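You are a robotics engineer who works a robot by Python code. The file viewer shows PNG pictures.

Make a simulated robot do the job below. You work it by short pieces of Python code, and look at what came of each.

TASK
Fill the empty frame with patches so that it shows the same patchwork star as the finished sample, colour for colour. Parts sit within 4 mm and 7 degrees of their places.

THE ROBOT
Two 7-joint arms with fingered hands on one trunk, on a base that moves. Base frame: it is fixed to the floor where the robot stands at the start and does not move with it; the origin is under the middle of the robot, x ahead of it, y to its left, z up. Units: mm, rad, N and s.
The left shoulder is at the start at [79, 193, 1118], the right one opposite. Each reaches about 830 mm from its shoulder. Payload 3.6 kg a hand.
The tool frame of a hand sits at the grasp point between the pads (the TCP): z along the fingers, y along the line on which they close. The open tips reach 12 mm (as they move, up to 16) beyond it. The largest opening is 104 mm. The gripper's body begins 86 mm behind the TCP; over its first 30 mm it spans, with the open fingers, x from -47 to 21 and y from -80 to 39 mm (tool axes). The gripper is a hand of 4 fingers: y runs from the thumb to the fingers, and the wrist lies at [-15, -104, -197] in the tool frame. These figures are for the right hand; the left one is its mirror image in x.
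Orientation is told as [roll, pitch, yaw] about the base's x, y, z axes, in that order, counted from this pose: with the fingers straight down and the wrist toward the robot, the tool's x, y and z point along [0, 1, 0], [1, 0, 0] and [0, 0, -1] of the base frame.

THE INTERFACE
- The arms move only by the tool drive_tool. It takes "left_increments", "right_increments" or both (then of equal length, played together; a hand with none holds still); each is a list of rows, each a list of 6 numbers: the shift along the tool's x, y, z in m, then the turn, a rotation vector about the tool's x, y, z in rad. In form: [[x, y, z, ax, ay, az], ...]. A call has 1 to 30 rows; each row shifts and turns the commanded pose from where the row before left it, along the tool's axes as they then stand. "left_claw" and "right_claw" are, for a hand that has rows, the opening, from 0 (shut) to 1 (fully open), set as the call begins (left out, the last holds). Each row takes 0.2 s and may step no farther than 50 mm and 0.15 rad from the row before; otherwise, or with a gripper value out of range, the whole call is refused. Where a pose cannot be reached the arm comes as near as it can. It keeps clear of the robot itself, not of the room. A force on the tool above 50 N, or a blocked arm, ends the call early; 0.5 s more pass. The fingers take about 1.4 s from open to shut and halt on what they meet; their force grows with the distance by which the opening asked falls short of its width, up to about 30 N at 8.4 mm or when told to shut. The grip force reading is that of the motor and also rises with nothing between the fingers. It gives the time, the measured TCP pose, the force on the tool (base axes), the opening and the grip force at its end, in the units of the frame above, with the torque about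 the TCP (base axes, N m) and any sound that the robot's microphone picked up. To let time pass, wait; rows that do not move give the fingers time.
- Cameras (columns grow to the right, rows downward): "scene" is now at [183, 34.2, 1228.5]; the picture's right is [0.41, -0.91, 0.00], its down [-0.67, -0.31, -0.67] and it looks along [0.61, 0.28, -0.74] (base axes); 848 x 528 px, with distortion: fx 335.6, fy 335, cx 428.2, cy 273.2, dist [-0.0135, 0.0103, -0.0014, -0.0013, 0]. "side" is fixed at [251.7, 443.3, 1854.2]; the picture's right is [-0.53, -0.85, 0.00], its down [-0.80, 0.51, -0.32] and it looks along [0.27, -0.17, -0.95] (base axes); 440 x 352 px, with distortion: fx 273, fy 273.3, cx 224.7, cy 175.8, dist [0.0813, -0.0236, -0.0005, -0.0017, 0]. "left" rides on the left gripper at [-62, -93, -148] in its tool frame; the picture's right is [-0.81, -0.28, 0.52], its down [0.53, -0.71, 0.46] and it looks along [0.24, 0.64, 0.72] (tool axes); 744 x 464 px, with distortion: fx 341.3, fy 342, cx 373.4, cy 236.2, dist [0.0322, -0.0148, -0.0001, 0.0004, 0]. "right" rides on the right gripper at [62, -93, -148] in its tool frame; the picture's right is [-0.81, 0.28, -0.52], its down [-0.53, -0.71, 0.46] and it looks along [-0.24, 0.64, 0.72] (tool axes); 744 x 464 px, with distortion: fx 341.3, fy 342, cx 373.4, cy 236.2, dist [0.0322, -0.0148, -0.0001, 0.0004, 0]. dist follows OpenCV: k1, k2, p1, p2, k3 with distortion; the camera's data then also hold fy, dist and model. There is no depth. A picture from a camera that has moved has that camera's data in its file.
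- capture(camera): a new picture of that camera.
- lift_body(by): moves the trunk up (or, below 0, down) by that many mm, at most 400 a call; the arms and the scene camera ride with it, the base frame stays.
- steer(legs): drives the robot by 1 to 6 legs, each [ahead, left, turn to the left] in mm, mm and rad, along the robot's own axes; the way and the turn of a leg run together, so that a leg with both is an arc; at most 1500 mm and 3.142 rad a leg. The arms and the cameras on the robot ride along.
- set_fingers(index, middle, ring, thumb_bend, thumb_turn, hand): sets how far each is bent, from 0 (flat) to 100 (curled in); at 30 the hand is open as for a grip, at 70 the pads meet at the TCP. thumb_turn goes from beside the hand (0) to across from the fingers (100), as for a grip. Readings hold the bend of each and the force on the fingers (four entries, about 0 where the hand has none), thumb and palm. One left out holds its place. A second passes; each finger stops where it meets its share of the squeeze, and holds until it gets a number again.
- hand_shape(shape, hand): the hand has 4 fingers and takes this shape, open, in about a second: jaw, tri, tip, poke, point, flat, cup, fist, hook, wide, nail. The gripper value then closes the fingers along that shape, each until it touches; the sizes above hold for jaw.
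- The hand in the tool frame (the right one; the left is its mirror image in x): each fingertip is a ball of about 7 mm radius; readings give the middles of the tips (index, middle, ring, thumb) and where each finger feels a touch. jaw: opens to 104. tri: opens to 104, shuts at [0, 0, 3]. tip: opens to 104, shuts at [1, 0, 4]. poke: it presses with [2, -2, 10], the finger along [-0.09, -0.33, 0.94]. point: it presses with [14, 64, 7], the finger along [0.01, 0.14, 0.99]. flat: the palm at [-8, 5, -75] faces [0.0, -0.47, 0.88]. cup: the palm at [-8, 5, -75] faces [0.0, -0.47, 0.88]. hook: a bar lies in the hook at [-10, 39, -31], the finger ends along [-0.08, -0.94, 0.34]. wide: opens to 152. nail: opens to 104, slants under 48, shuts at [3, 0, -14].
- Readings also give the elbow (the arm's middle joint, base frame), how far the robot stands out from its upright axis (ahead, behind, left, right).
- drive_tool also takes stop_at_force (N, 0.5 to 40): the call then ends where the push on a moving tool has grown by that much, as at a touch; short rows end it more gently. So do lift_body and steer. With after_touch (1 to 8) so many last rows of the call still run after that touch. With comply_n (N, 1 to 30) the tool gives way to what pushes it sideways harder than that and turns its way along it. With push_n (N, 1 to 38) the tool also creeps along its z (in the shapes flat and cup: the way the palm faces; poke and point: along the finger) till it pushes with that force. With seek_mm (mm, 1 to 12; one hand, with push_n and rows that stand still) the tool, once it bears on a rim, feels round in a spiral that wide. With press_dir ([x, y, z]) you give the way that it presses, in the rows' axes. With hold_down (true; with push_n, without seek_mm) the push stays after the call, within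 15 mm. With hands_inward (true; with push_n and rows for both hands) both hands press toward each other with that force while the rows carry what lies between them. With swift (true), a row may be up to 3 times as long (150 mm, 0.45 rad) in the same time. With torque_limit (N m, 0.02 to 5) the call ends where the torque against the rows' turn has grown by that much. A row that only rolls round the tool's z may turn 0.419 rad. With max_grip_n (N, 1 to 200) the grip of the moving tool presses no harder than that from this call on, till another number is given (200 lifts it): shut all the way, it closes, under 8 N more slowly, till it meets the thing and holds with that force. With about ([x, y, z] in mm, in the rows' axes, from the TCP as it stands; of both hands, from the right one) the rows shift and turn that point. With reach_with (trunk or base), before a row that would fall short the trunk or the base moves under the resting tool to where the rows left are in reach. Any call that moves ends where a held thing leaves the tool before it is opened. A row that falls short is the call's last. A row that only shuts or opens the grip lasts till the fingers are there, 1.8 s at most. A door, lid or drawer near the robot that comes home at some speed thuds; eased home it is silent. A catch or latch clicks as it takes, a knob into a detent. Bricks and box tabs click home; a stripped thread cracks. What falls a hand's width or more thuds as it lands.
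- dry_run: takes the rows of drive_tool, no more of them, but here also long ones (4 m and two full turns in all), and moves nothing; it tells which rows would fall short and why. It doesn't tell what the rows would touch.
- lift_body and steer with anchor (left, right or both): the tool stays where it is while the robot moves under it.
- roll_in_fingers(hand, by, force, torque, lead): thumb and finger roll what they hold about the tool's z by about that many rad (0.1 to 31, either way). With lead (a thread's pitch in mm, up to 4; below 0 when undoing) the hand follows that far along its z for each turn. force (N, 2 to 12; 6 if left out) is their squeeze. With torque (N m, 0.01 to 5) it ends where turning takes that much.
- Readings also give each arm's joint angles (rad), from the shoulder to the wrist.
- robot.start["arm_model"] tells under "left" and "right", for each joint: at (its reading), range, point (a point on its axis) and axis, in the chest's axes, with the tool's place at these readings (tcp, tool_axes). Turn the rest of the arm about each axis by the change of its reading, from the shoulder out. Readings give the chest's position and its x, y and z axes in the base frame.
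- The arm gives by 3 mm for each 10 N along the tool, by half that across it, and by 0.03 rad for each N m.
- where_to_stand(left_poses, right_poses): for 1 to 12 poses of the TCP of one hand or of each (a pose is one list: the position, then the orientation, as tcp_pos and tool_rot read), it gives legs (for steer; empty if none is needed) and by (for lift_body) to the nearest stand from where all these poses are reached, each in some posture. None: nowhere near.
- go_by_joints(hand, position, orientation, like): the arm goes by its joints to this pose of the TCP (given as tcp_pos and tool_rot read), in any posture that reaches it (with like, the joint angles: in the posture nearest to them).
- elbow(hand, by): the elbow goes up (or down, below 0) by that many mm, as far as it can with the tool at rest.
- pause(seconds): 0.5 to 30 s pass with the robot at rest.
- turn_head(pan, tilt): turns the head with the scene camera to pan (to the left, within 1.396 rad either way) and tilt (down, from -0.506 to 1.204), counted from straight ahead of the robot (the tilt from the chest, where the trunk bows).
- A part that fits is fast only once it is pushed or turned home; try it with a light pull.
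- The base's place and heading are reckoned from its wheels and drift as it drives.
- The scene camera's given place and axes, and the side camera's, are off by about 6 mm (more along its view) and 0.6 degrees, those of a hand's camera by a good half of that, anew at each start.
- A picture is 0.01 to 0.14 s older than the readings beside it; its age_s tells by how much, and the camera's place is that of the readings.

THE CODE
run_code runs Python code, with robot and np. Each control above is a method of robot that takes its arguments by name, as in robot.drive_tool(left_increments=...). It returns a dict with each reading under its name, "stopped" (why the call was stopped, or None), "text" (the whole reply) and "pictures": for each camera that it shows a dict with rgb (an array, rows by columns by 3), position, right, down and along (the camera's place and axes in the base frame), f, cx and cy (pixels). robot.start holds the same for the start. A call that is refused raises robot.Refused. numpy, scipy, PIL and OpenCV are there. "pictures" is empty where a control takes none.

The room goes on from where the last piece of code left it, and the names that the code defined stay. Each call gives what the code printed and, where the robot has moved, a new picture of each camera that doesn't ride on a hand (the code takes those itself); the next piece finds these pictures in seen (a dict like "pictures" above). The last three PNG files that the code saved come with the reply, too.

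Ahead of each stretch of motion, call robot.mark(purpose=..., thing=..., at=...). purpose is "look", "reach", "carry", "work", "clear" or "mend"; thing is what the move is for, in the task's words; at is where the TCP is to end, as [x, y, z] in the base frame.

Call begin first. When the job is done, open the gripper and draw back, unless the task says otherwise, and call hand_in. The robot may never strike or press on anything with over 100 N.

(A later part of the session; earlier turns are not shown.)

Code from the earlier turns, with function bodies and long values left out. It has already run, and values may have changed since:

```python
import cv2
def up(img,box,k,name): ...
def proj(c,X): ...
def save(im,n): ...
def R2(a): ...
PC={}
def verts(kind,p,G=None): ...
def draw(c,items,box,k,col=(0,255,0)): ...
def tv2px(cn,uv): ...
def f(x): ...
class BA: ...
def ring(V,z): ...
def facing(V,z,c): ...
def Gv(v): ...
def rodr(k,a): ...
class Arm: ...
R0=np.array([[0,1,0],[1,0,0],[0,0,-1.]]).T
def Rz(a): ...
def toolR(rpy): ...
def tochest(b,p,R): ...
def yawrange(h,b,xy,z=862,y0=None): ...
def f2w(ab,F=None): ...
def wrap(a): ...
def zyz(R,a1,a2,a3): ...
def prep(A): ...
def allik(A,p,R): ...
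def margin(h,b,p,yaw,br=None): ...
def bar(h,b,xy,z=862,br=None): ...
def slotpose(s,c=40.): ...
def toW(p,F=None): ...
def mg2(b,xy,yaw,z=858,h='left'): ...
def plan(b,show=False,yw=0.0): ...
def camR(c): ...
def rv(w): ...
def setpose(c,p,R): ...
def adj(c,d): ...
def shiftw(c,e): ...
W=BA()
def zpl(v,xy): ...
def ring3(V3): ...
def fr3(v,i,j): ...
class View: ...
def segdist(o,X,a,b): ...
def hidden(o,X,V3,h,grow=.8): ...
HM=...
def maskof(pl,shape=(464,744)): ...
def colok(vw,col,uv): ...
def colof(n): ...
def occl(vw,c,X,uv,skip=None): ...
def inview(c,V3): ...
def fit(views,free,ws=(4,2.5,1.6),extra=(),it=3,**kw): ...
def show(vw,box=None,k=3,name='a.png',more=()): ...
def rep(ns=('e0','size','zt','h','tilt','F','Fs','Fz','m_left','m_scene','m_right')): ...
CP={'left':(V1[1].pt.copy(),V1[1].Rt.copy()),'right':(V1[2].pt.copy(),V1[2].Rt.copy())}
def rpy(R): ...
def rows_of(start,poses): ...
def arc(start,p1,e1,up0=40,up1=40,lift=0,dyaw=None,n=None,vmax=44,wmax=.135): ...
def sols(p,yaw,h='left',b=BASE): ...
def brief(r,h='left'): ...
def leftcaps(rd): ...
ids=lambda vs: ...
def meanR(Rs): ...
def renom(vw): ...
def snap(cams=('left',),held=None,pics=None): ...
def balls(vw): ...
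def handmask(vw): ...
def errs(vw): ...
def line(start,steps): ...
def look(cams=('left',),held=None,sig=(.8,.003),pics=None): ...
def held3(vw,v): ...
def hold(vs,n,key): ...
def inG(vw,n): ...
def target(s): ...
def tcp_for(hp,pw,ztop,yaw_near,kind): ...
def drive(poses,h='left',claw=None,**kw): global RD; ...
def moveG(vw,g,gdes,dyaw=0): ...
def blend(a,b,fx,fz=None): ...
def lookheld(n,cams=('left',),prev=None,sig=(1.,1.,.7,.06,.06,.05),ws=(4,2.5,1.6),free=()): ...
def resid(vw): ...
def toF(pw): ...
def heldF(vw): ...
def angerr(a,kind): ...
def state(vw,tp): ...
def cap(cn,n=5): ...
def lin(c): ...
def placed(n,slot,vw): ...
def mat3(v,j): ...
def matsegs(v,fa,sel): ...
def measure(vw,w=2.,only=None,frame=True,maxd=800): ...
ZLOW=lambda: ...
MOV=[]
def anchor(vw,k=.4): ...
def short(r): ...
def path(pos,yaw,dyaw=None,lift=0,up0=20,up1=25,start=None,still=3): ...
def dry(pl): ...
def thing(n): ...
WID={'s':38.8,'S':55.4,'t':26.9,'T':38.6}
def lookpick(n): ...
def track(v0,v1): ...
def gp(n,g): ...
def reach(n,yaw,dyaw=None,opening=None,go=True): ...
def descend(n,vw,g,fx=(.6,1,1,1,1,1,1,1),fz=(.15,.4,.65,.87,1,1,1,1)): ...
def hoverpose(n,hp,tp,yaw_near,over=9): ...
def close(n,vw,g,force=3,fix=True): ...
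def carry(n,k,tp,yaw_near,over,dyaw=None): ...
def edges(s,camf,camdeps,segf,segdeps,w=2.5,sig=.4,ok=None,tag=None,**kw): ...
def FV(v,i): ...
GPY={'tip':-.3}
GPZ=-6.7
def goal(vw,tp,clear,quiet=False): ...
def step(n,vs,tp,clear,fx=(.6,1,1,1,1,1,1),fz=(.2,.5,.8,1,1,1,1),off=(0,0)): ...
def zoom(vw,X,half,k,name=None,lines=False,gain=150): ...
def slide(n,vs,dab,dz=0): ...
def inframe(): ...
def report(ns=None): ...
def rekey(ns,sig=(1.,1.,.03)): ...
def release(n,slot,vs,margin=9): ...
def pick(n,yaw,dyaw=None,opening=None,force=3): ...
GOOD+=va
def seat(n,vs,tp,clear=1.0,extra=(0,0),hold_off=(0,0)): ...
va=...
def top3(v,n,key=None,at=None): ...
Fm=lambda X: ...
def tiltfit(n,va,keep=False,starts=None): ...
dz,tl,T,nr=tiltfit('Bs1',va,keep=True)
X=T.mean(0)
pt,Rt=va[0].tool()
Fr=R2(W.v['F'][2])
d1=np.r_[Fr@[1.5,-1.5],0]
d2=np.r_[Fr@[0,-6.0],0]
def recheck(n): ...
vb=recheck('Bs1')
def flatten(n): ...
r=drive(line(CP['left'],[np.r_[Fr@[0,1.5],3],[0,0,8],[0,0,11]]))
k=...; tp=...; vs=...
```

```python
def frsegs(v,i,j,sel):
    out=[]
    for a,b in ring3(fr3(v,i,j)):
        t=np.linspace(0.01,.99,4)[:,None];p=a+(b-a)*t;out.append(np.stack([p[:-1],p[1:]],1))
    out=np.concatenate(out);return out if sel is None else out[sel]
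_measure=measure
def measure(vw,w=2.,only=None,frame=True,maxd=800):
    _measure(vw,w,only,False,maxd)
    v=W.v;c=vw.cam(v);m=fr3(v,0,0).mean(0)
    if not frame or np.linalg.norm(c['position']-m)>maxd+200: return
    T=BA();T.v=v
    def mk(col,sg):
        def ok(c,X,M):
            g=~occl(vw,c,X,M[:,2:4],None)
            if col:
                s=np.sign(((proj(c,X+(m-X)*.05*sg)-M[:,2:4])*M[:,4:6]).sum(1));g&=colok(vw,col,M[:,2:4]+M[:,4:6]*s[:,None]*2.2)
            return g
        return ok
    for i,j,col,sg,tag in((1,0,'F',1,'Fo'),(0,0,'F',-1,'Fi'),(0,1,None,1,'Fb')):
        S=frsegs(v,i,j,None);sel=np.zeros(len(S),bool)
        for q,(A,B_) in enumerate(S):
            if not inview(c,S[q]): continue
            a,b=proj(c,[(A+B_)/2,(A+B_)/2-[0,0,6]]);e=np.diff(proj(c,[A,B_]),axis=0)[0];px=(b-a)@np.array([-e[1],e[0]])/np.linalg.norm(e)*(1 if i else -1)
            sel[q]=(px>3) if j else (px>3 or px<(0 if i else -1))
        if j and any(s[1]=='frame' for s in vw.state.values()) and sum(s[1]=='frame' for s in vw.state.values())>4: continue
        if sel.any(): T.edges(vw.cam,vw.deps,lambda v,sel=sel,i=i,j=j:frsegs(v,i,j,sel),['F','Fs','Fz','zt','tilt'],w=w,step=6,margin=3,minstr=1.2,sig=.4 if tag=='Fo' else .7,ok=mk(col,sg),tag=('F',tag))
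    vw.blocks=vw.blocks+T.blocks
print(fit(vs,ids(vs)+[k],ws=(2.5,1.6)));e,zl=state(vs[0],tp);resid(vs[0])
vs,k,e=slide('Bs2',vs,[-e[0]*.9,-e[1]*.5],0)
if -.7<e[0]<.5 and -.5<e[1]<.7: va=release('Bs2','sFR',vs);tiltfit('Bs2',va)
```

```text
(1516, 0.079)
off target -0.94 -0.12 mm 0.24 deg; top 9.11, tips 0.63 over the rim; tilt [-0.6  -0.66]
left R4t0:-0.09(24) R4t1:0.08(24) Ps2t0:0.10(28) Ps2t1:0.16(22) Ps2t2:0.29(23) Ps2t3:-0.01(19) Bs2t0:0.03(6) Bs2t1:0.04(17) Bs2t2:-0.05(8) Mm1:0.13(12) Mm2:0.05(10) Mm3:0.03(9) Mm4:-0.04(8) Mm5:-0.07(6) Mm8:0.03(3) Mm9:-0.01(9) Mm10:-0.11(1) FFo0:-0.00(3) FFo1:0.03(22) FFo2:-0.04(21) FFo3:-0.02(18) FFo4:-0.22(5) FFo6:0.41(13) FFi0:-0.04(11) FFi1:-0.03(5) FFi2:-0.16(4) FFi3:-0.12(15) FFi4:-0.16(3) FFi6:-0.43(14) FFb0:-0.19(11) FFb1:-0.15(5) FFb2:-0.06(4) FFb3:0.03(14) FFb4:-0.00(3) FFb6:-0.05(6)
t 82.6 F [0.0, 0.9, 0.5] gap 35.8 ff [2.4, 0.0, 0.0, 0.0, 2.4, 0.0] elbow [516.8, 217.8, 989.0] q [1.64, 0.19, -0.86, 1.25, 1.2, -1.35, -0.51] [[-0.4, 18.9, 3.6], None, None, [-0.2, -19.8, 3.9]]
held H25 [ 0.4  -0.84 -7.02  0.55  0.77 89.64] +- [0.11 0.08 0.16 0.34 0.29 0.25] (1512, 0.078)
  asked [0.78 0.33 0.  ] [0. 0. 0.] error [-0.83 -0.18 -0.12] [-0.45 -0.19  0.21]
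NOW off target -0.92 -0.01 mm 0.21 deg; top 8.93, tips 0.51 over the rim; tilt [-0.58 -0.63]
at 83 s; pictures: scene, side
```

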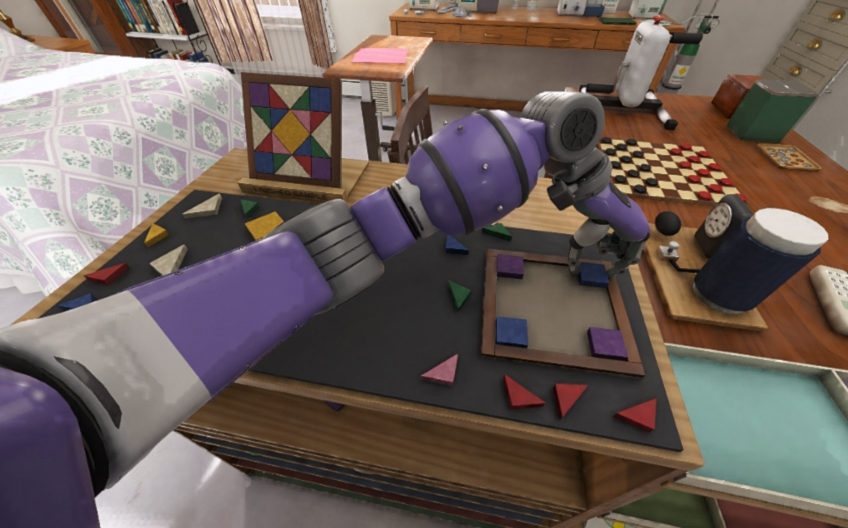

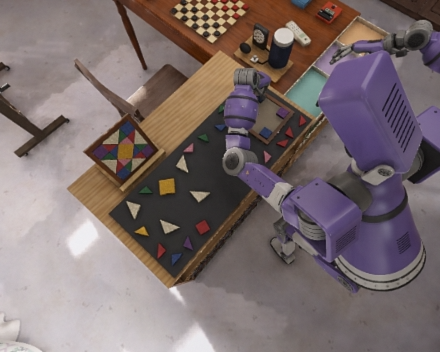

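```python
va=release('Bs2','sFR',vs);tiltfit('Bs2',va);GOOD+=va;anchor(va[0])
robot.mark(purpose='reach',thing='cream triangle patch',at=[532,384,864])
RD=robot.hand_shape(shape='tri',hand='left');print(brief(RD),RD['left_bend'])
c=cap('left');up(c['rgb'],(200,100,560,464),3,'b.png')
```

```text
t 84.8 F [-0.1, 1.0, -0.1] gap 46.8 ff [0.1, 0.0, 0.1, 0.0, 0.0, 0.0] elbow [521.5, 215.1, 999.2] q [1.68, 0.19, -0.84, 1.27, 1.21, -1.4, -0.48]
(1570, 0.082)
drop moved it [ 0.81 -0.07] hand axes [0.08 0.81] -0.1 deg sd [0.06 0.07 0.21]
Bs2 sFR off 0.09 -0.28 mm 0.1 deg | 
Bs2 score 94/112 raised 0.12 +-0.11 tilt [-0.26 -0.16] +- [0.28 0.25]
t 85.7 stop None pos [761.9, -49.9, 896.9] rot [0.0, 0.0, -1.235] F [-0.2, -0.5, -0.1] gap 102.1 grip 0.1 tips [[-8.0, 58.4, 3.2], [9.4, 53.0, 5.1], [24.9, -6.8, -56.5], [0.1, -59.3, 2.7]] ff [0.0, 0.0, 0.1, 0.0, 0.1, 0.1] q [1.674, 0.187, -0.845, 1.267, 1.213, -1.395, -0.48] elbow [521.5, 215.1, 999.2] chest [228.0, -30.4, 1127.1] [31.0, 35.0, 95.0, 30.0, 97.0]
at 86 s; pictures: scene, side, a.png, b.png
```

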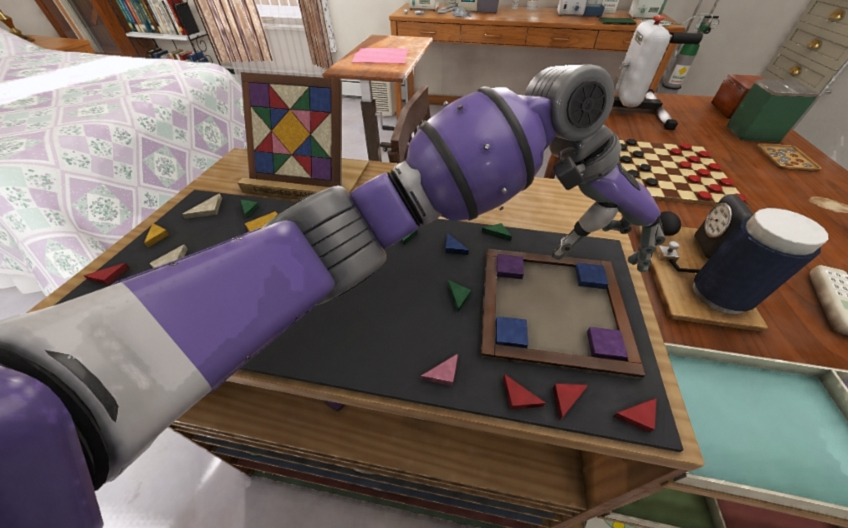

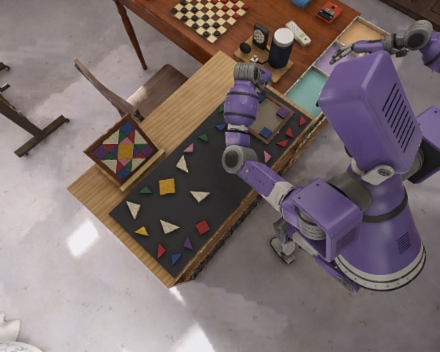

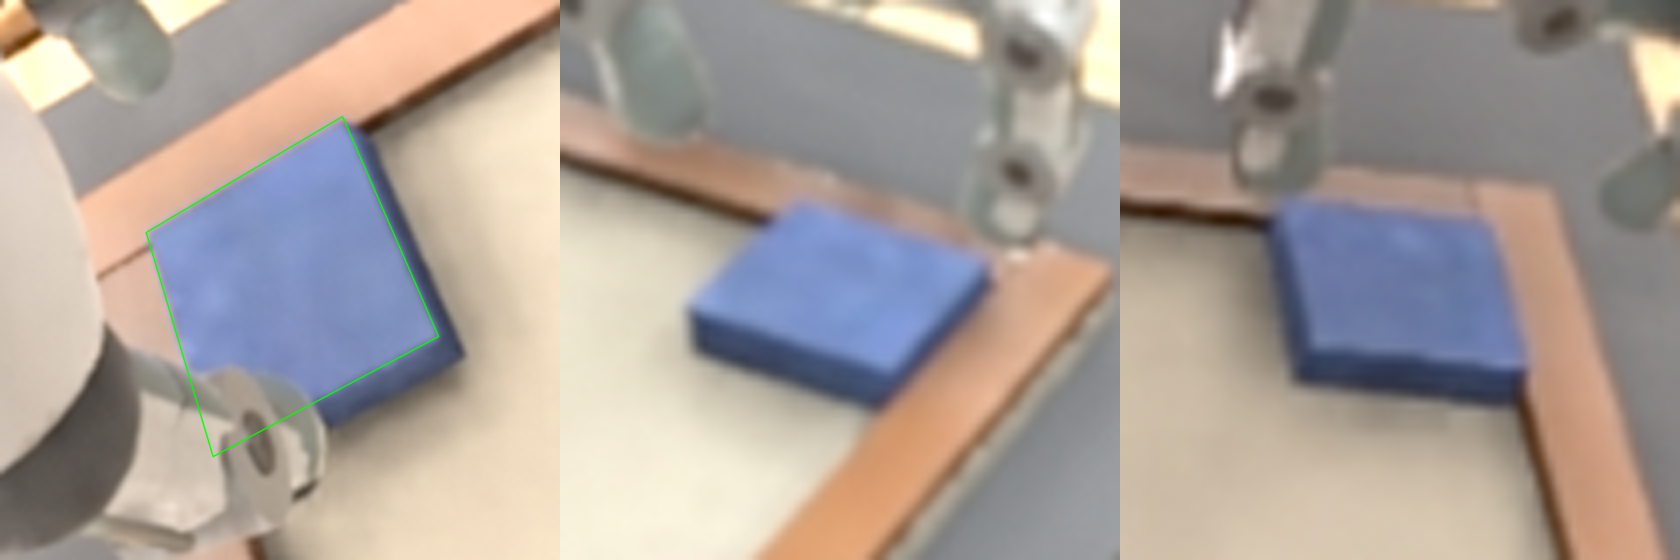

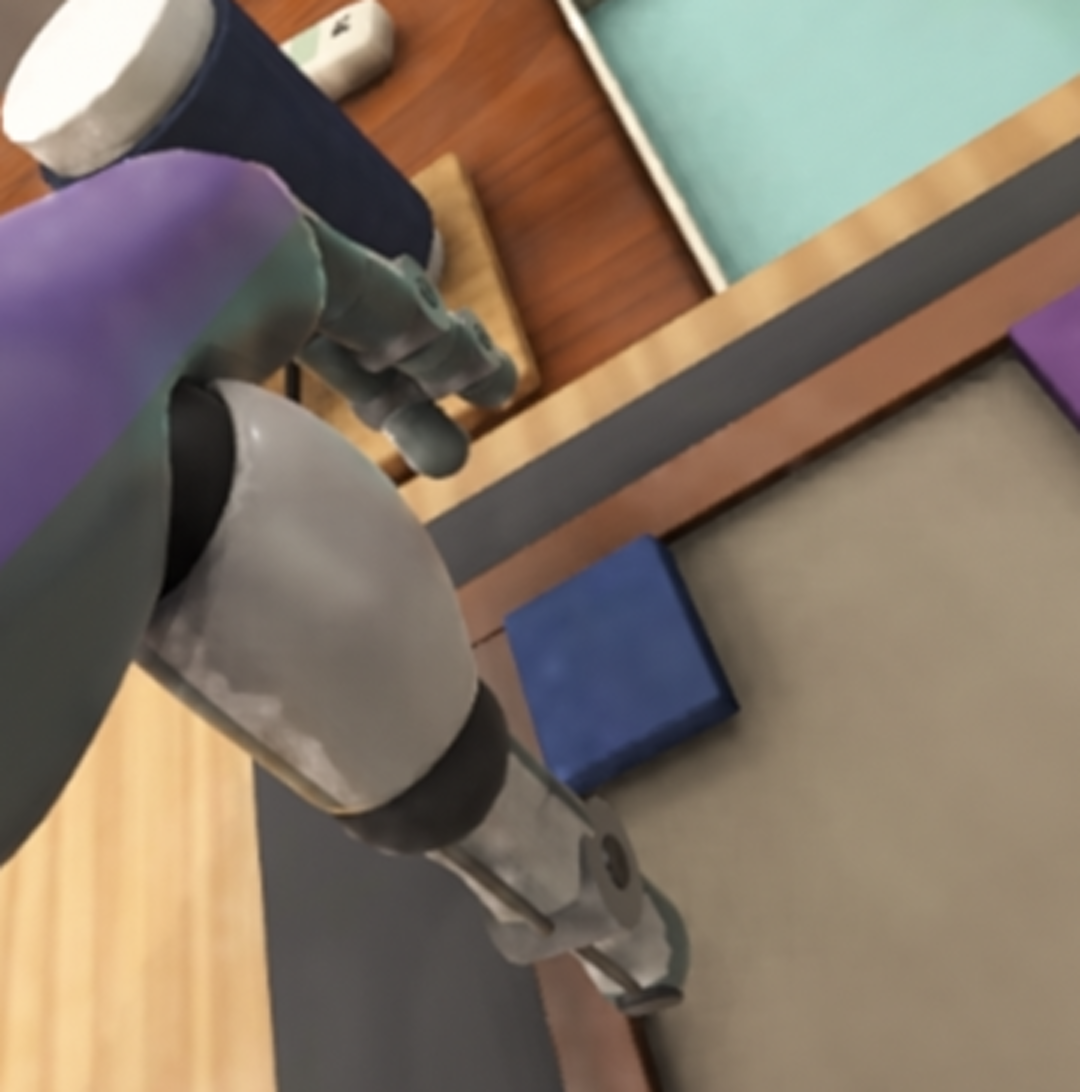

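```python
def handmask(vw):
    if vw.cn!='left' or vw.rd is None or vw.rd['left_finger_gap']>100: return maskof(HM[vw.cn])
    m=maskof(np.array([(0,400),(120,432),(370,345),(520,292),(600,310),(680,395),(690,470),(675,520),(700,580),(718,660),(732,680),(728,740),(690,775),(630,770),(490,650),(440,740),(300,860),(275,928),(0,928)])/2).astype(np.uint8)
    T=np.array(vw.rd['left_fingertips']);c=vw.cam(W.v);pt,Rt=vw.tool();pr=lambda t:tuple(np.round(proj(c,pt+Rt@(t+[-.8,1,2]))[0]).astype(int))
    cv2.line(m,(335,213),pr(T[0]),1,25);cv2.line(m,(350,362),pr(T[3]),1,34)
    if vw.rd['left_shape']=='tri': cv2.line(m,(320,230),pr(T[1]),1,25)
    return m>0
def leftcaps(rd):
    p=np.array(rd['left_tcp_pos']);R=toolR(rd['left_tool_rot']);T=np.array(rd['left_fingertips']);w=lambda q:p+R@np.array(q,float)
    ix,md,th=T[0],T[1],T[3];o=[]
    for f,x in ((ix,-4),)+(((md,14),) if rd['left_shape']=='tri' else ()):
        kn=[(f[0]+x)/2,(f[1]+50)/2+4,-38];o+=[(w(f+[0,0,1.5]),w(kn),10),(w(kn),w([x,22,-80]),14)]
    return o+[(w(th+[0,0,1.5]),w([2,(th[1]-50)/2-2,-45]),11),(w([2,(th[1]-50)/2-2,-45]),w([0,-40,-100]),20),
      (w([22,-4,-52]),w([24,28,-52]),18),(w([12,10,-85]),w([15,-60,-150]),36),(w([15,-60,-150]),w([15,-104,-197]),48),(w([-62,-93,-148]),w([-20,-80,-160]),24),(w([15,-104,-197]),np.array(rd['left_elbow']),75)]
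GX0=.7;GPY['tri']=.1;NOTCH=5.6
def width(n,g):
    k=PC[n]['kind']
    return WID[k]-(NOTCH if k in 'tT' and RD['left_shape']=='tri' and np.cos(g[5])>0 else 0)
def gp(n,g):
    k=PC[n]['kind'];x=GX0
    if k in 'tT':
        H=WID[k];x+=(-width(n,g)/2+H/3) if np.cos(g[5])>0 else H/6
    return np.array([x,GPY[RD['left_shape']],GPZ])
def reach(n,yaw,dyaw=None,opening=None,go=True,over=17):
    p=W.v[PC[n]['key']];k=PC[n]['kind'];per=np.pi if k in 'tT' else np.pi/2
    yaw=yaw+(p[2]-yaw+per/2)%per-per/2;g_=np.r_[np.zeros(5),p[2]-yaw];gd=gp(n,g_)
    pos=np.r_[p[:2],zpl(W.v,p)]-Rz(yaw)@gd;pl=path(pos+[0,0,over],yaw,dyaw);t=dry(pl);print(len(pl),t)
    if not go or not t.startswith('every'): return None
    robot.mark(purpose='reach',thing=thing(n),at=[float(x) for x in pos])
    r=drive(pl,claw=(opening or width(n,g_)+12)/104);print(short(r),r['left_fingertips'])
    vw,g=lookpick(n);errs(vw);anchor(vw);return vw,g
o=reach('C3',np.radians(-36))
if o:
    vw,g=descend('C3',*o);show(vw,(290,200,480,400),5,'a.png');print(RD['left_fingertips'])
```

```text
20 every row is in reach
t 90.1 F [1.6, 0.1, 1.0] gap 50.7 ff [0.0, 0.0, 0.0, 0.1, 0.0, 0.0] elbow [188.0, 459.5, 1208.2] q [1.05, 1.95, -0.92, 2.02, 2.3, -0.58, -0.94] [[-7.6, 32.1, 4.1], [9.2, 31.9, 4.2], [25.9, -6.9, -54.7], [-0.2, -33.7, 3.2]]
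C3 in hand axes [  6.94  -1.29 -23.12] turn 179.7 (301, 0.103) sd [0.04 0.07 0.09]
true-cmd [ 0.58  0.97 -0.58] [ 4.32 -0.22  2.51] | true-read [ 0.48 -0.4   0.02] [ 0.32 -1.22 -0.89] | true-cam [-0.42 -0.07 -1.29] [ 1.34  1.46 -0.11]
t 91.8 F [1.0, 0.6, 0.4] gap 50.7 ff [0.0, 0.0, 0.0, 0.0, 0.0, 0.0] elbow [191.4, 461.3, 1201.2] q [1.04, 1.93, -0.96, 2.02, 2.29, -0.55, -0.95]
C3 in hand axes [ 7.83  1.58 -7.74] turn 179.8 (252, 0.089) sd [0.05 0.07 0.1 ]
  asked [ -0.91  -0.93 -16.42] [-1.73  0.09  0.  ] error [-1.59 -0.74  1.03] [1.21 0.03 0.01]
  miss [ 0.69  1.48 -1.04]
[[-7.6, 32.1, 4.1], [9.2, 31.9, 4.2], [25.9, -6.9, -54.7], [-0.2, -33.7, 3.2]]
at 92 s; pictures: scene, side, a.png
```

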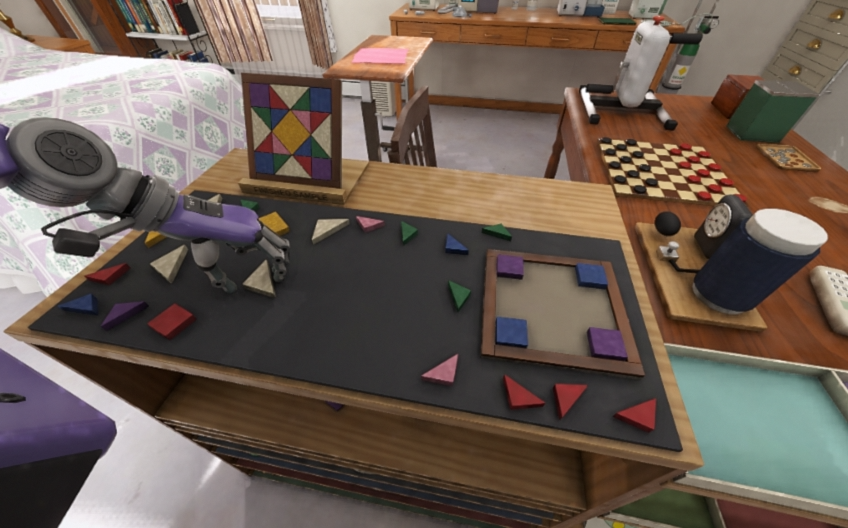

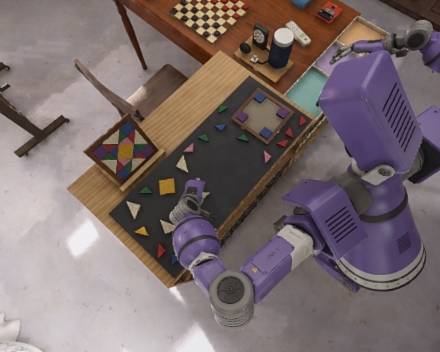

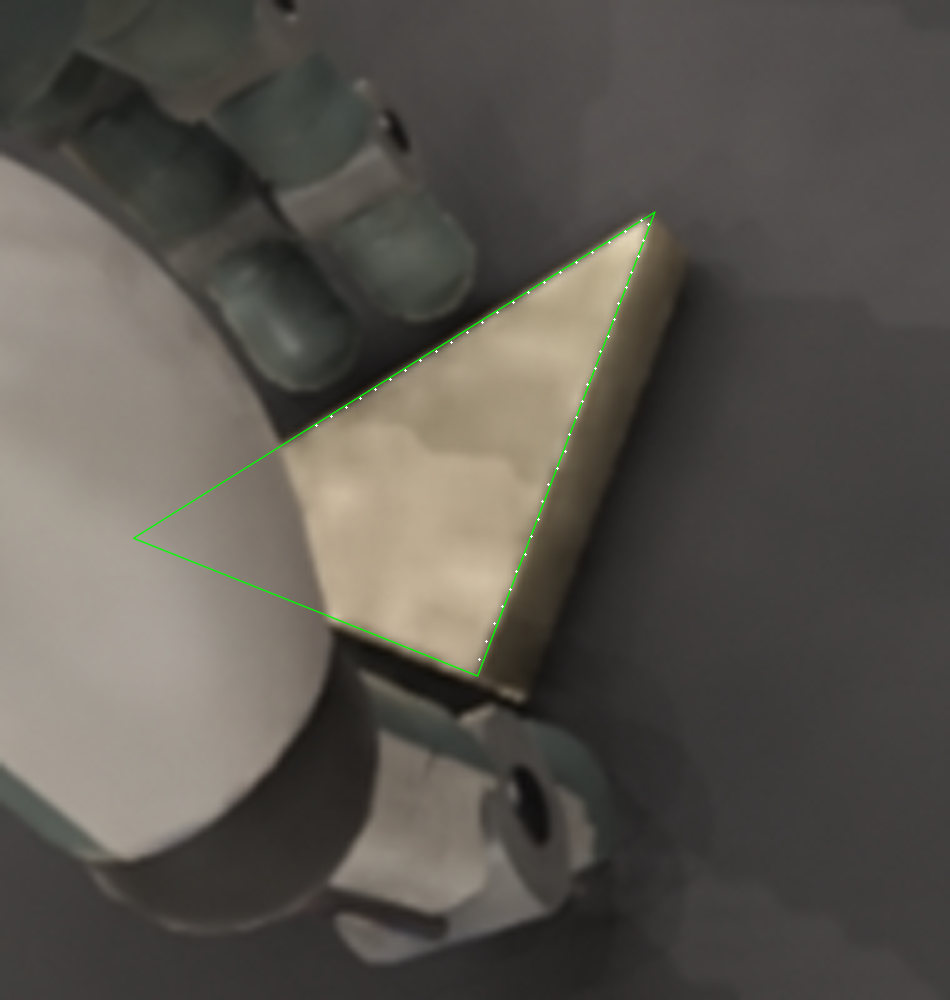

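```python
GPY['tri']=-.2;GPZ=-6.6
vw,g=descend('C3',vw,g,(1,1,1,1),(1,1,1,1));GOOD.append(vw)
m=g[:3]-gp('C3',g)
if abs(m[1])<1 and -.9<m[2]<1.2:
    vs,k=close('C3',vw,g,3,fix=False);show(vs[0],(290,200,480,400),5,'a.png')
```

```text
t 92.7 F [0.0, 0.5, 0.2] gap 50.7 ff [0.1, 0.0, 0.0, 0.0, 0.0, 0.0] elbow [193.3, 462.5, 1201.1] q [1.03, 1.92, -0.95, 2.01, 2.28, -0.55, -0.95]
C3 in hand axes [ 6.46 -1.13 -5.8 ] turn 179.8 (246, 0.087) sd [0.06 0.08 0.12]
  asked [ 1.63  1.05 -1.13] [0. 0. 0.] error [ 1.01  0.36 -0.8 ] [ 0.83 -0.15  0.18]
  miss [-0.68 -0.93  0.8 ]
t 94.0 F [0.0, 0.2, 0.4] gap 34.1 ff [1.8, 1.5, 0.1, 0.0, 3.1, 0.0] elbow [193.3, 462.5, 1201.1] q [1.04, 1.92, -0.95, 2.01, 2.28, -0.55, -0.95] [[-9.3, 23.3, 4.5], [8.9, 24.2, 4.2], [24.3, -6.8, -58.1], [-0.1, -27.1, 2.3]] [[-9.1, 18.4, 5.0], [9.3, 18.5, 3.8], None, [-2.1, -20.9, 3.7]]
held H26 [  5.72  -1.29  -5.83  -0.01   0.03 180.5 ] +- [0.24 0.15 0.25 0.45 0.45 0.36] (232, 0.089)
at 94 s; pictures: scene, side, a.png
```

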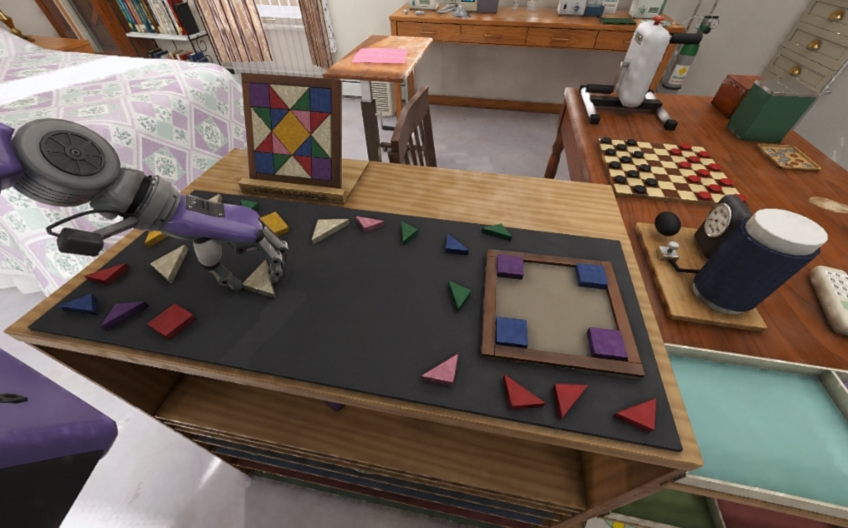

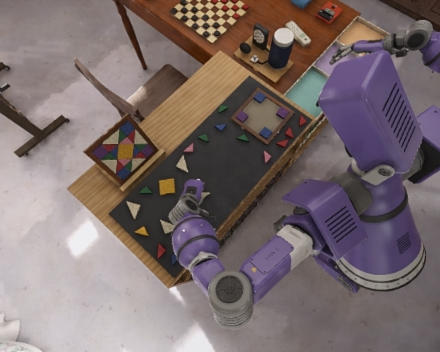

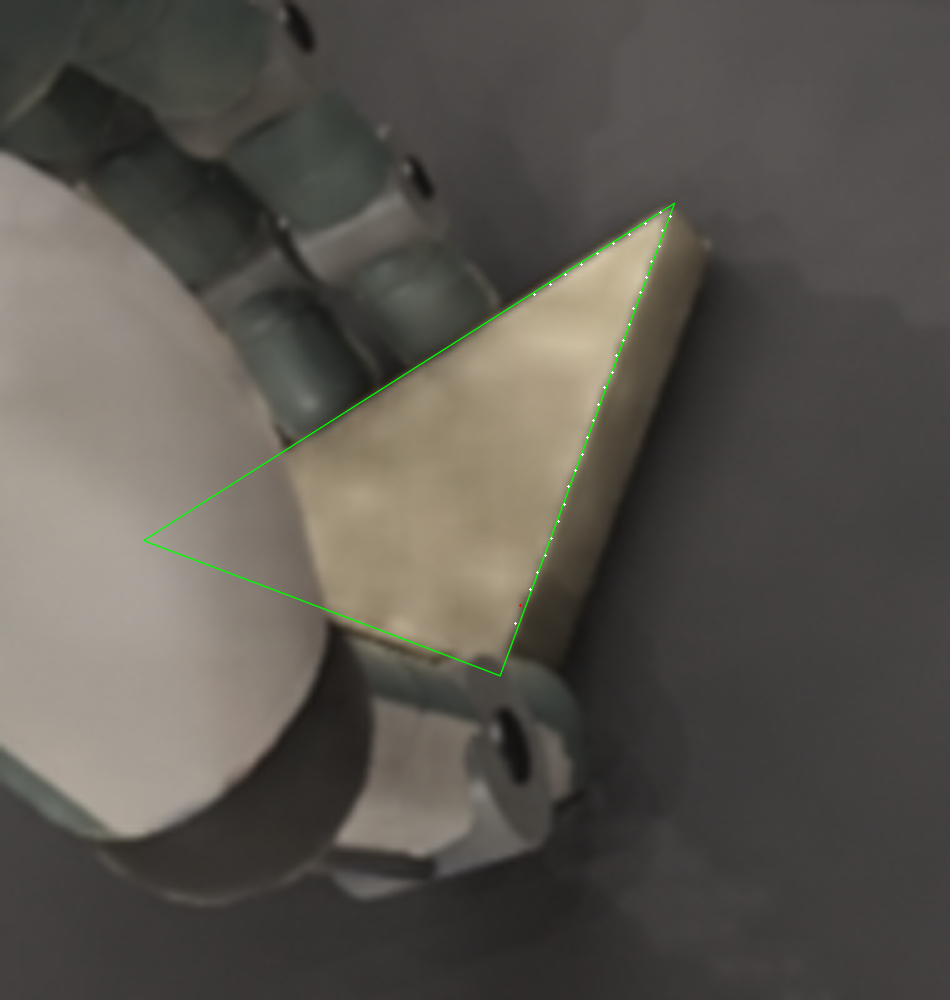

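```python
def anchor(vw,k=.4,kp=.45):
    pt,Rt=vw.tool();p,R=CP['left'];w=cv2.Rodrigues(Rt@R.T)[0].ravel()
    CP['left']=(p+kp*(pt-p),rv(w*k)@R);vw.cp=CP['left']
def moveG(vw,g,gdes,dyaw=0):
    pt,Rt=vw.tool();G=Rt@R0.T;X=pt+G@g[:3];yaw=rpy(Rt)[2]+dyaw
    return X-Rz(yaw)@np.asarray(gdes,float)[:3],Rz(dyaw)@CP['left'][1]
def goal(vw,tp,clear):
    e,zl=state(vw,tp);pt,Rt=vw.tool();m=held3(vw,W.v).mean(0);Rc=Rz(-e[2] if abs(e[2])>.008 else 0)
    m2=m+np.r_[-R2(W.v['F'][2])@e[:2],clear-zl]
    return m2+Rc@(pt-m),Rc@CP['left'][1]
def track(v0,v1):
    (p0,Ra),(p1,Rb)=v0.tool(),v1.tool();dc=v1.cp[0]-v0.cp[0];MOV.append((v0,v1))
    print('  asked',dc,'off command',p1-v1.cp[0],(rpy(Rb)-rpy(v1.cp[1]))*1000)
def path(pos,yaw,dyaw=None,lift=0,up0=20,up1=25,start=None,still=3):
    pos=np.array(pos,float);pl=arc(start or CP['left'],pos+[0,0,12],[0,0,yaw],up0,up1,lift=lift,dyaw=dyaw)
    pl+=line(pl[-1],[[0,0,-7],[0,0,-5]]);return pl+[pl[-1]]*min(still,30-len(pl))
def descend(n,vw,g,fx=(.7,1,1,1,1,1),fz=(.3,.68,1,1,1,1)):
    k=PC[n]['kind'];per=np.pi if k in 'tT' else np.pi/2;dy=(g[5]+per/2)%per-per/2
    tg=moveG(vw,g,gp(n,g),dy if abs(dy)>.012 else 0)
    r=drive(blend(CP['left'],tg,fx,fz));print(short(r))
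    v2,g2=lookpick(n);track(vw,v2);print('  miss',g2[:3]-gp(n,g2));anchor(v2);return v2,g2
GTRUE=dict(s=38.75,S=55.5,t=37.85,T=54.6)
def sat(A,B_):
    def one(A,B_):
        e=np.roll(A,-1,0)-A;n=np.c_[e[:,1],-e[:,0]];n/=np.linalg.norm(n,axis=1)[:,None]
        return max(((B_-A[i])@n[i]).min() for i in range(len(A)))
    return max(one(A,B_),one(B_,A))
def polyF(n): return verts(PC[n]['kind'],toF(W.v[PC[n]['key']][:3]),GTRUE)
def gaps(kind,p,lim=6):
    V=verts(kind,p,GTRUE);o={PC[m]['slot']:sat(V,polyF(m)) for m in inframe()};o['wall']=80.05-abs(V).max()
    return {k:round(float(x),2) for k,x in o.items() if x<lim}
tp=slotpose('cR');tp[:2]+=[.6,-.1];print(gaps('T',tp));report()
t2=tp.copy();t2[1]+=2.5
vs,k=carry('C3',k,t2,-1.24,11.5)
if vs: errs(vs[0]);state(vs[0],tp);anchor(vs[0]);print(gaps('T',heldF(vs[0])[0]));show(vs[0],(250,0,744,464),2.5,'a.png');show(vs[1],(60,100,300,290),4,'b.png')
```

```text
{'sNR': 1.75, 'sFR': 1.54, 'wall': 0.41}
Ps1 sFL off 0.61 0.63 mm 0.2 deg | Ps2 sNR off 1.22 0.82 mm 0.3 deg | Bs1 sNL off -0.42 -0.36 mm 1.3 deg | Bs2 sFR off 0.09 -0.28 mm 0.1 deg | 
20 every row is in reach
t 98.4 F [0.3, 0.2, 0.0] gap 34.9 ff [1.8, 1.4, 0.0, 0.1, 3.1, 0.0] elbow [501.5, 230.9, 972.5] q [1.57, 0.24, -0.88, 1.54, 1.16, -1.4, -0.31] [[-9.6, 18.5, 3.6], [9.4, 17.9, 4.0], None, [-2.9, -21.1, 3.9]]
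held H27 [  5.68  -1.07  -6.25  -0.39   0.77 181.71] +- [0.11 0.17 0.15 0.34 0.55 0.22] (1512, 0.09)
true-cmd [ 1.08 -0.5   0.09] [ 4.84 -4.39  4.55] | true-read [-0.64  0.42  0.62] [-0.16 -1.39 -0.45] | true-cam [ 0.61  0.77 -0.05] [2.84 1.74 0.26]
off target 1.14 1.68 mm 1.47 deg; top 20.79, tips 11.59 over the rim; tilt [ 0.11 -0.52]
{'sNR': 2.79, 'sFR': 0.07, 'wall': 1.11}
at 98 s; pictures: scene, side, a.png, b.png
```

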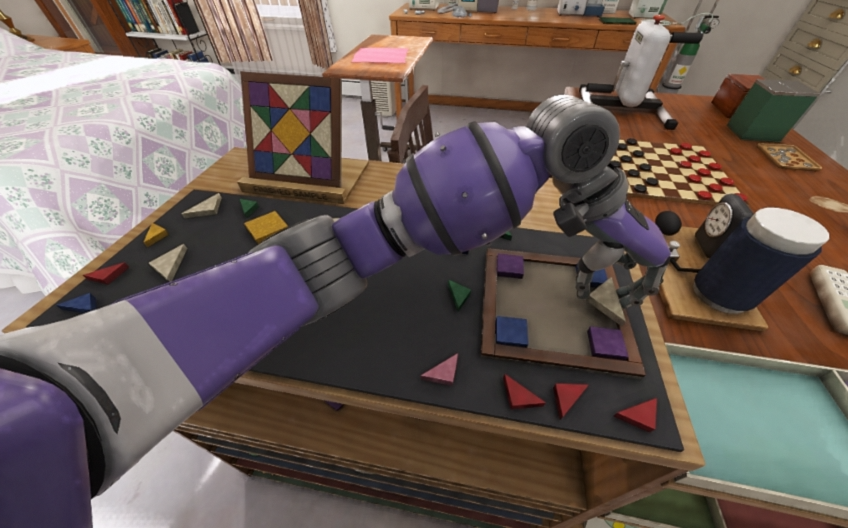

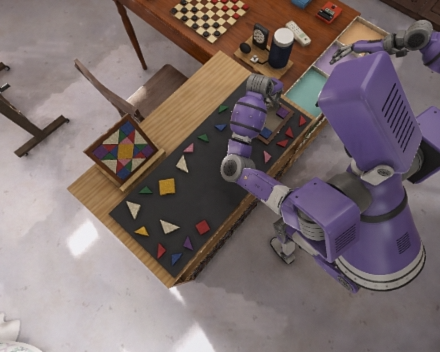

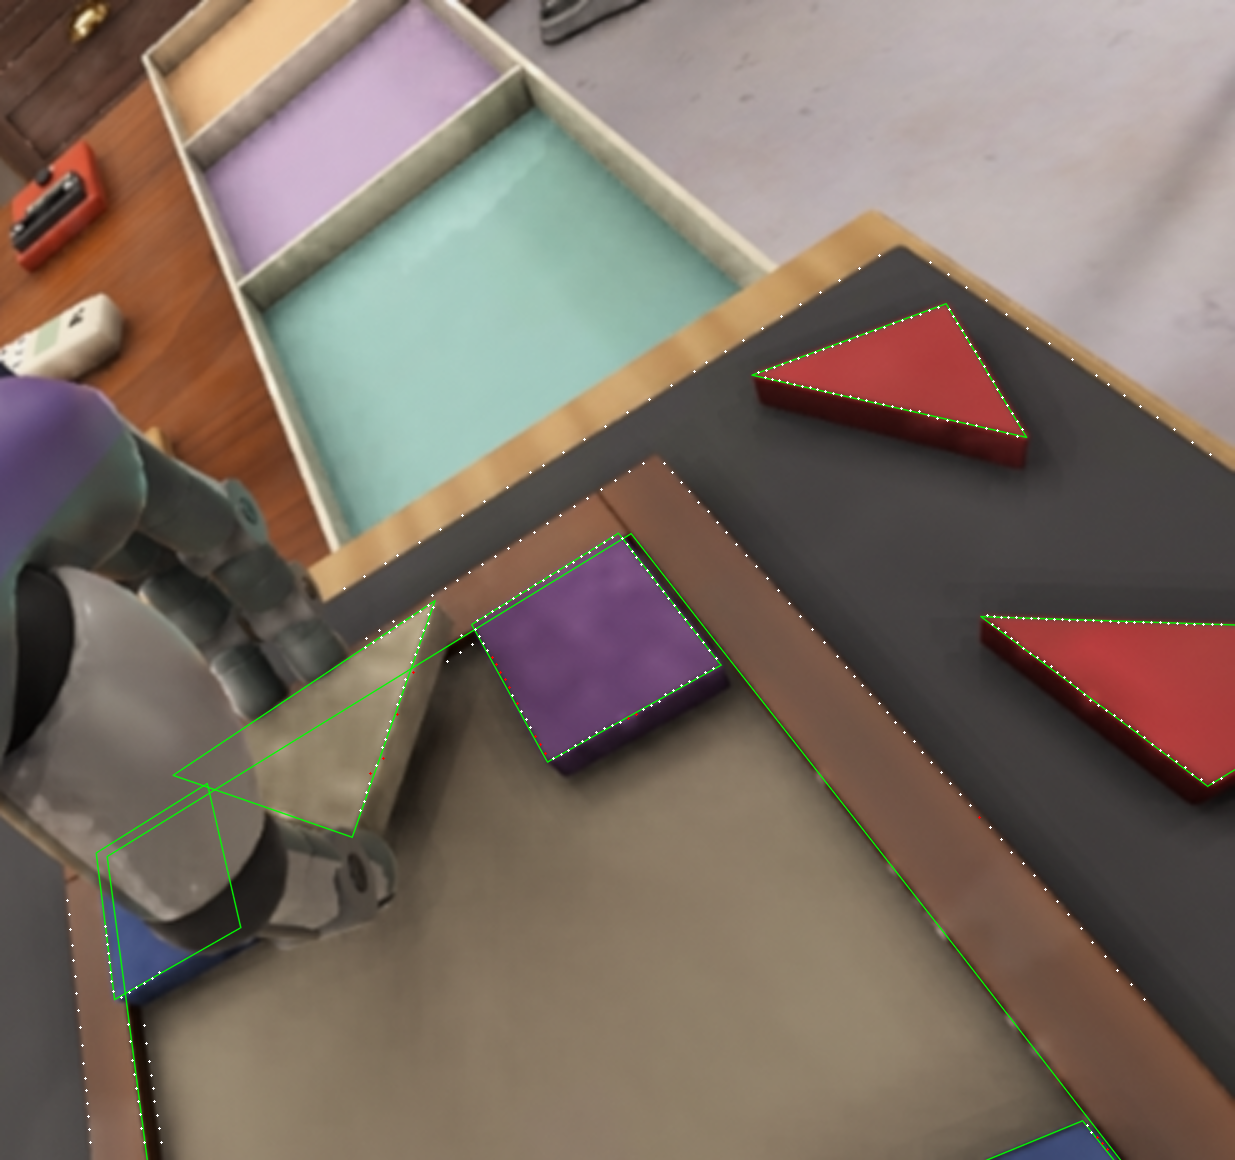

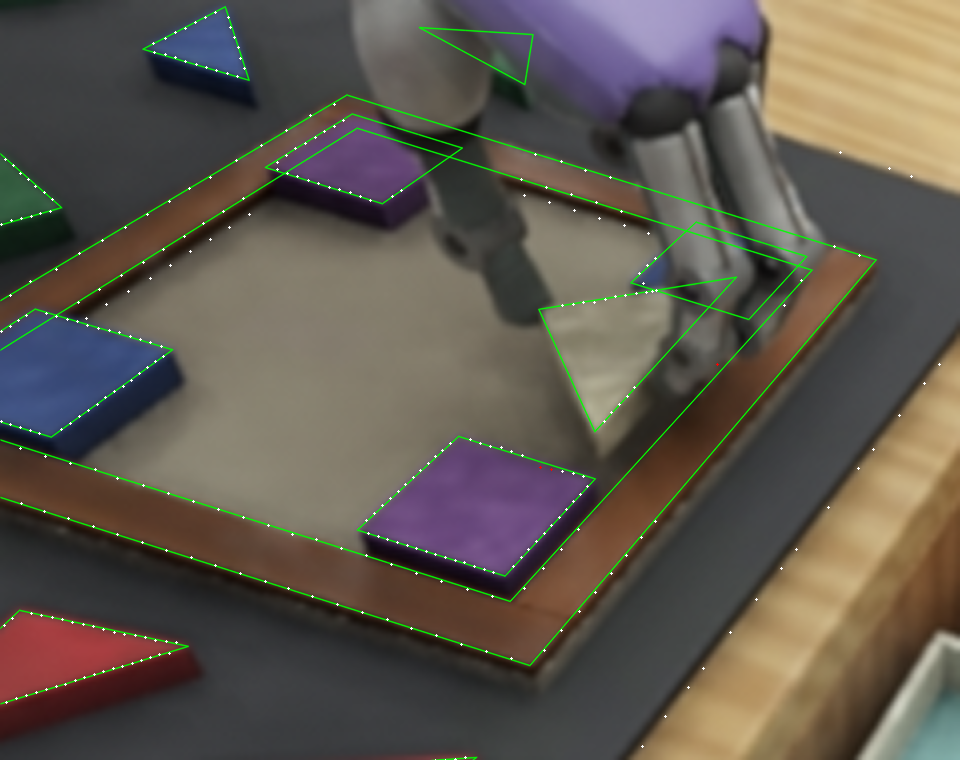

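```python
X=held3(vs[0],W.v).mean(0)
save(np.hstack([zoom(vs[0],X,75,5,gain=170),zoom(vs[0],X,75,5,lines=True,gain=170)]),'a.png')
save(np.hstack([zoom(vs[1],X,36,10,gain=190),zoom(vs[1],X,36,10,lines=True,gain=190)]),'b.png')
save(np.hstack([zoom(vs[2],X,30,12),zoom(vs[2],X,30,12,lines=True)]),'c.png')
for vw in vs:
    for d,fn in vw.blocks:
        if fn.tag[0]=='C3': print(vw.cn,np.c_[fn.M[:,0],fn.M[:,1],fn(W.v)*.4,fn.M[:,6]].T.round(1))
```

```text
left [[ 0.   0.   0.   0.   0.   0.   0.   0.   0.   0.   0.   0.   0.   0.   0.   0.   0.   0.   0.   0.   0.   0.   0.   0.   0.   1.   1.   1.   1.   1.   1.
   1.   1.   1. ]
 [ 0.1  0.1  0.2  0.2  0.2  0.3  0.3  0.4  0.4  0.4  0.5  0.5  0.5  0.6  0.6  0.6  0.7  0.7  0.8  0.8  0.8  0.9  0.9  0.9  1.   0.   0.1  0.1  0.1  0.1  0.2
   0.2  0.2  0.2]
 [-0.1 -0.2  0.2  0.3  1.1 -0.  -1.6 -0.   0.1  0.5  0.6 -1.1 -0.1 -0.   0.1  0.3 -1.4  0.4  0.1 -0.3  0.1  0.2 -0.8  0.3 -0.5 -0.2  0.1  0.1 -0.   0.   0.1
  -0.  -0.1 -0. ]
 [23.9 26.6 28.5 21.1  8.5 10.6 21.4 20.5 20.2 14.7 12.6 21.5 30.2 39.8 43.7 32.4 30.5 24.6 30.2 41.3 46.1 36.9 34.8 42.2 32.  45.6 55.5 59.9 61.3 55.2 53.8
  61.4 39.3 32.8]]
right [[ 0.   0.   0.   0.   0.   1.   1.   1.   1.   1.   1.   1.   1.   1.   1. ]
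 [ 0.1  0.1  0.2  0.2  0.3  0.4  0.5  0.5  0.6  0.6  0.7  0.7  0.8  0.8  0.9]
 [-0.1 -0.   0.1  0.   0.2 -0.1 -0.1 -0.1 -0.1 -0.3  0.2  0.3  0.   0.1 -0.1]
 [44.5 42.8 50.  39.2 34.9 41.1 40.1 31.5 10.1 11.6  8.1 13.1 16.1 10.9 12.1]]
scene [[ 0.   0.   0.   0.   0.   0.   0.   0.   0.   0.   0.   0.   0.   0.   0.   0.   1.   1.   1.   1.   1.   1.   1.   1.   2.   2.   2.   2.   2.   2.   2.
   2.   2. ]
 [ 0.1  0.2  0.2  0.3  0.3  0.4  0.4  0.5  0.6  0.6  0.7  0.7  0.8  0.8  0.9  0.9  0.1  0.1  0.2  0.2  0.8  0.8  0.9  0.9  0.1  0.2  0.3  0.4  0.5  0.5  0.6
   0.7  0.8]
 [-0.1 -0.1 -0.3 -0.4 -0.  -0.2 -0.3 -0.  -0.1 -0.1  0.2  0.  -0.1 -0.  -0.  -0.2  0.   0.1 -0.  -0.2  0.2  0.2  0.1 -0.   0.1  0.   0.   0.2  0.  -0.1 -0.1
   0.2  0.1]
 [31.  30.8 21.6 17.1 16.9 24.  31.  28.4 33.4 35.7 37.4 34.5 37.7 42.6 40.  32.3 30.2 36.1 51.9 41.6  8.1 13.7 26.1 27.9 32.5 40.5 32.  30.8 28.1 24.2 27.2
  30.5 35.1]]
at 98 s; pictures: a.png, b.png, c.png
```

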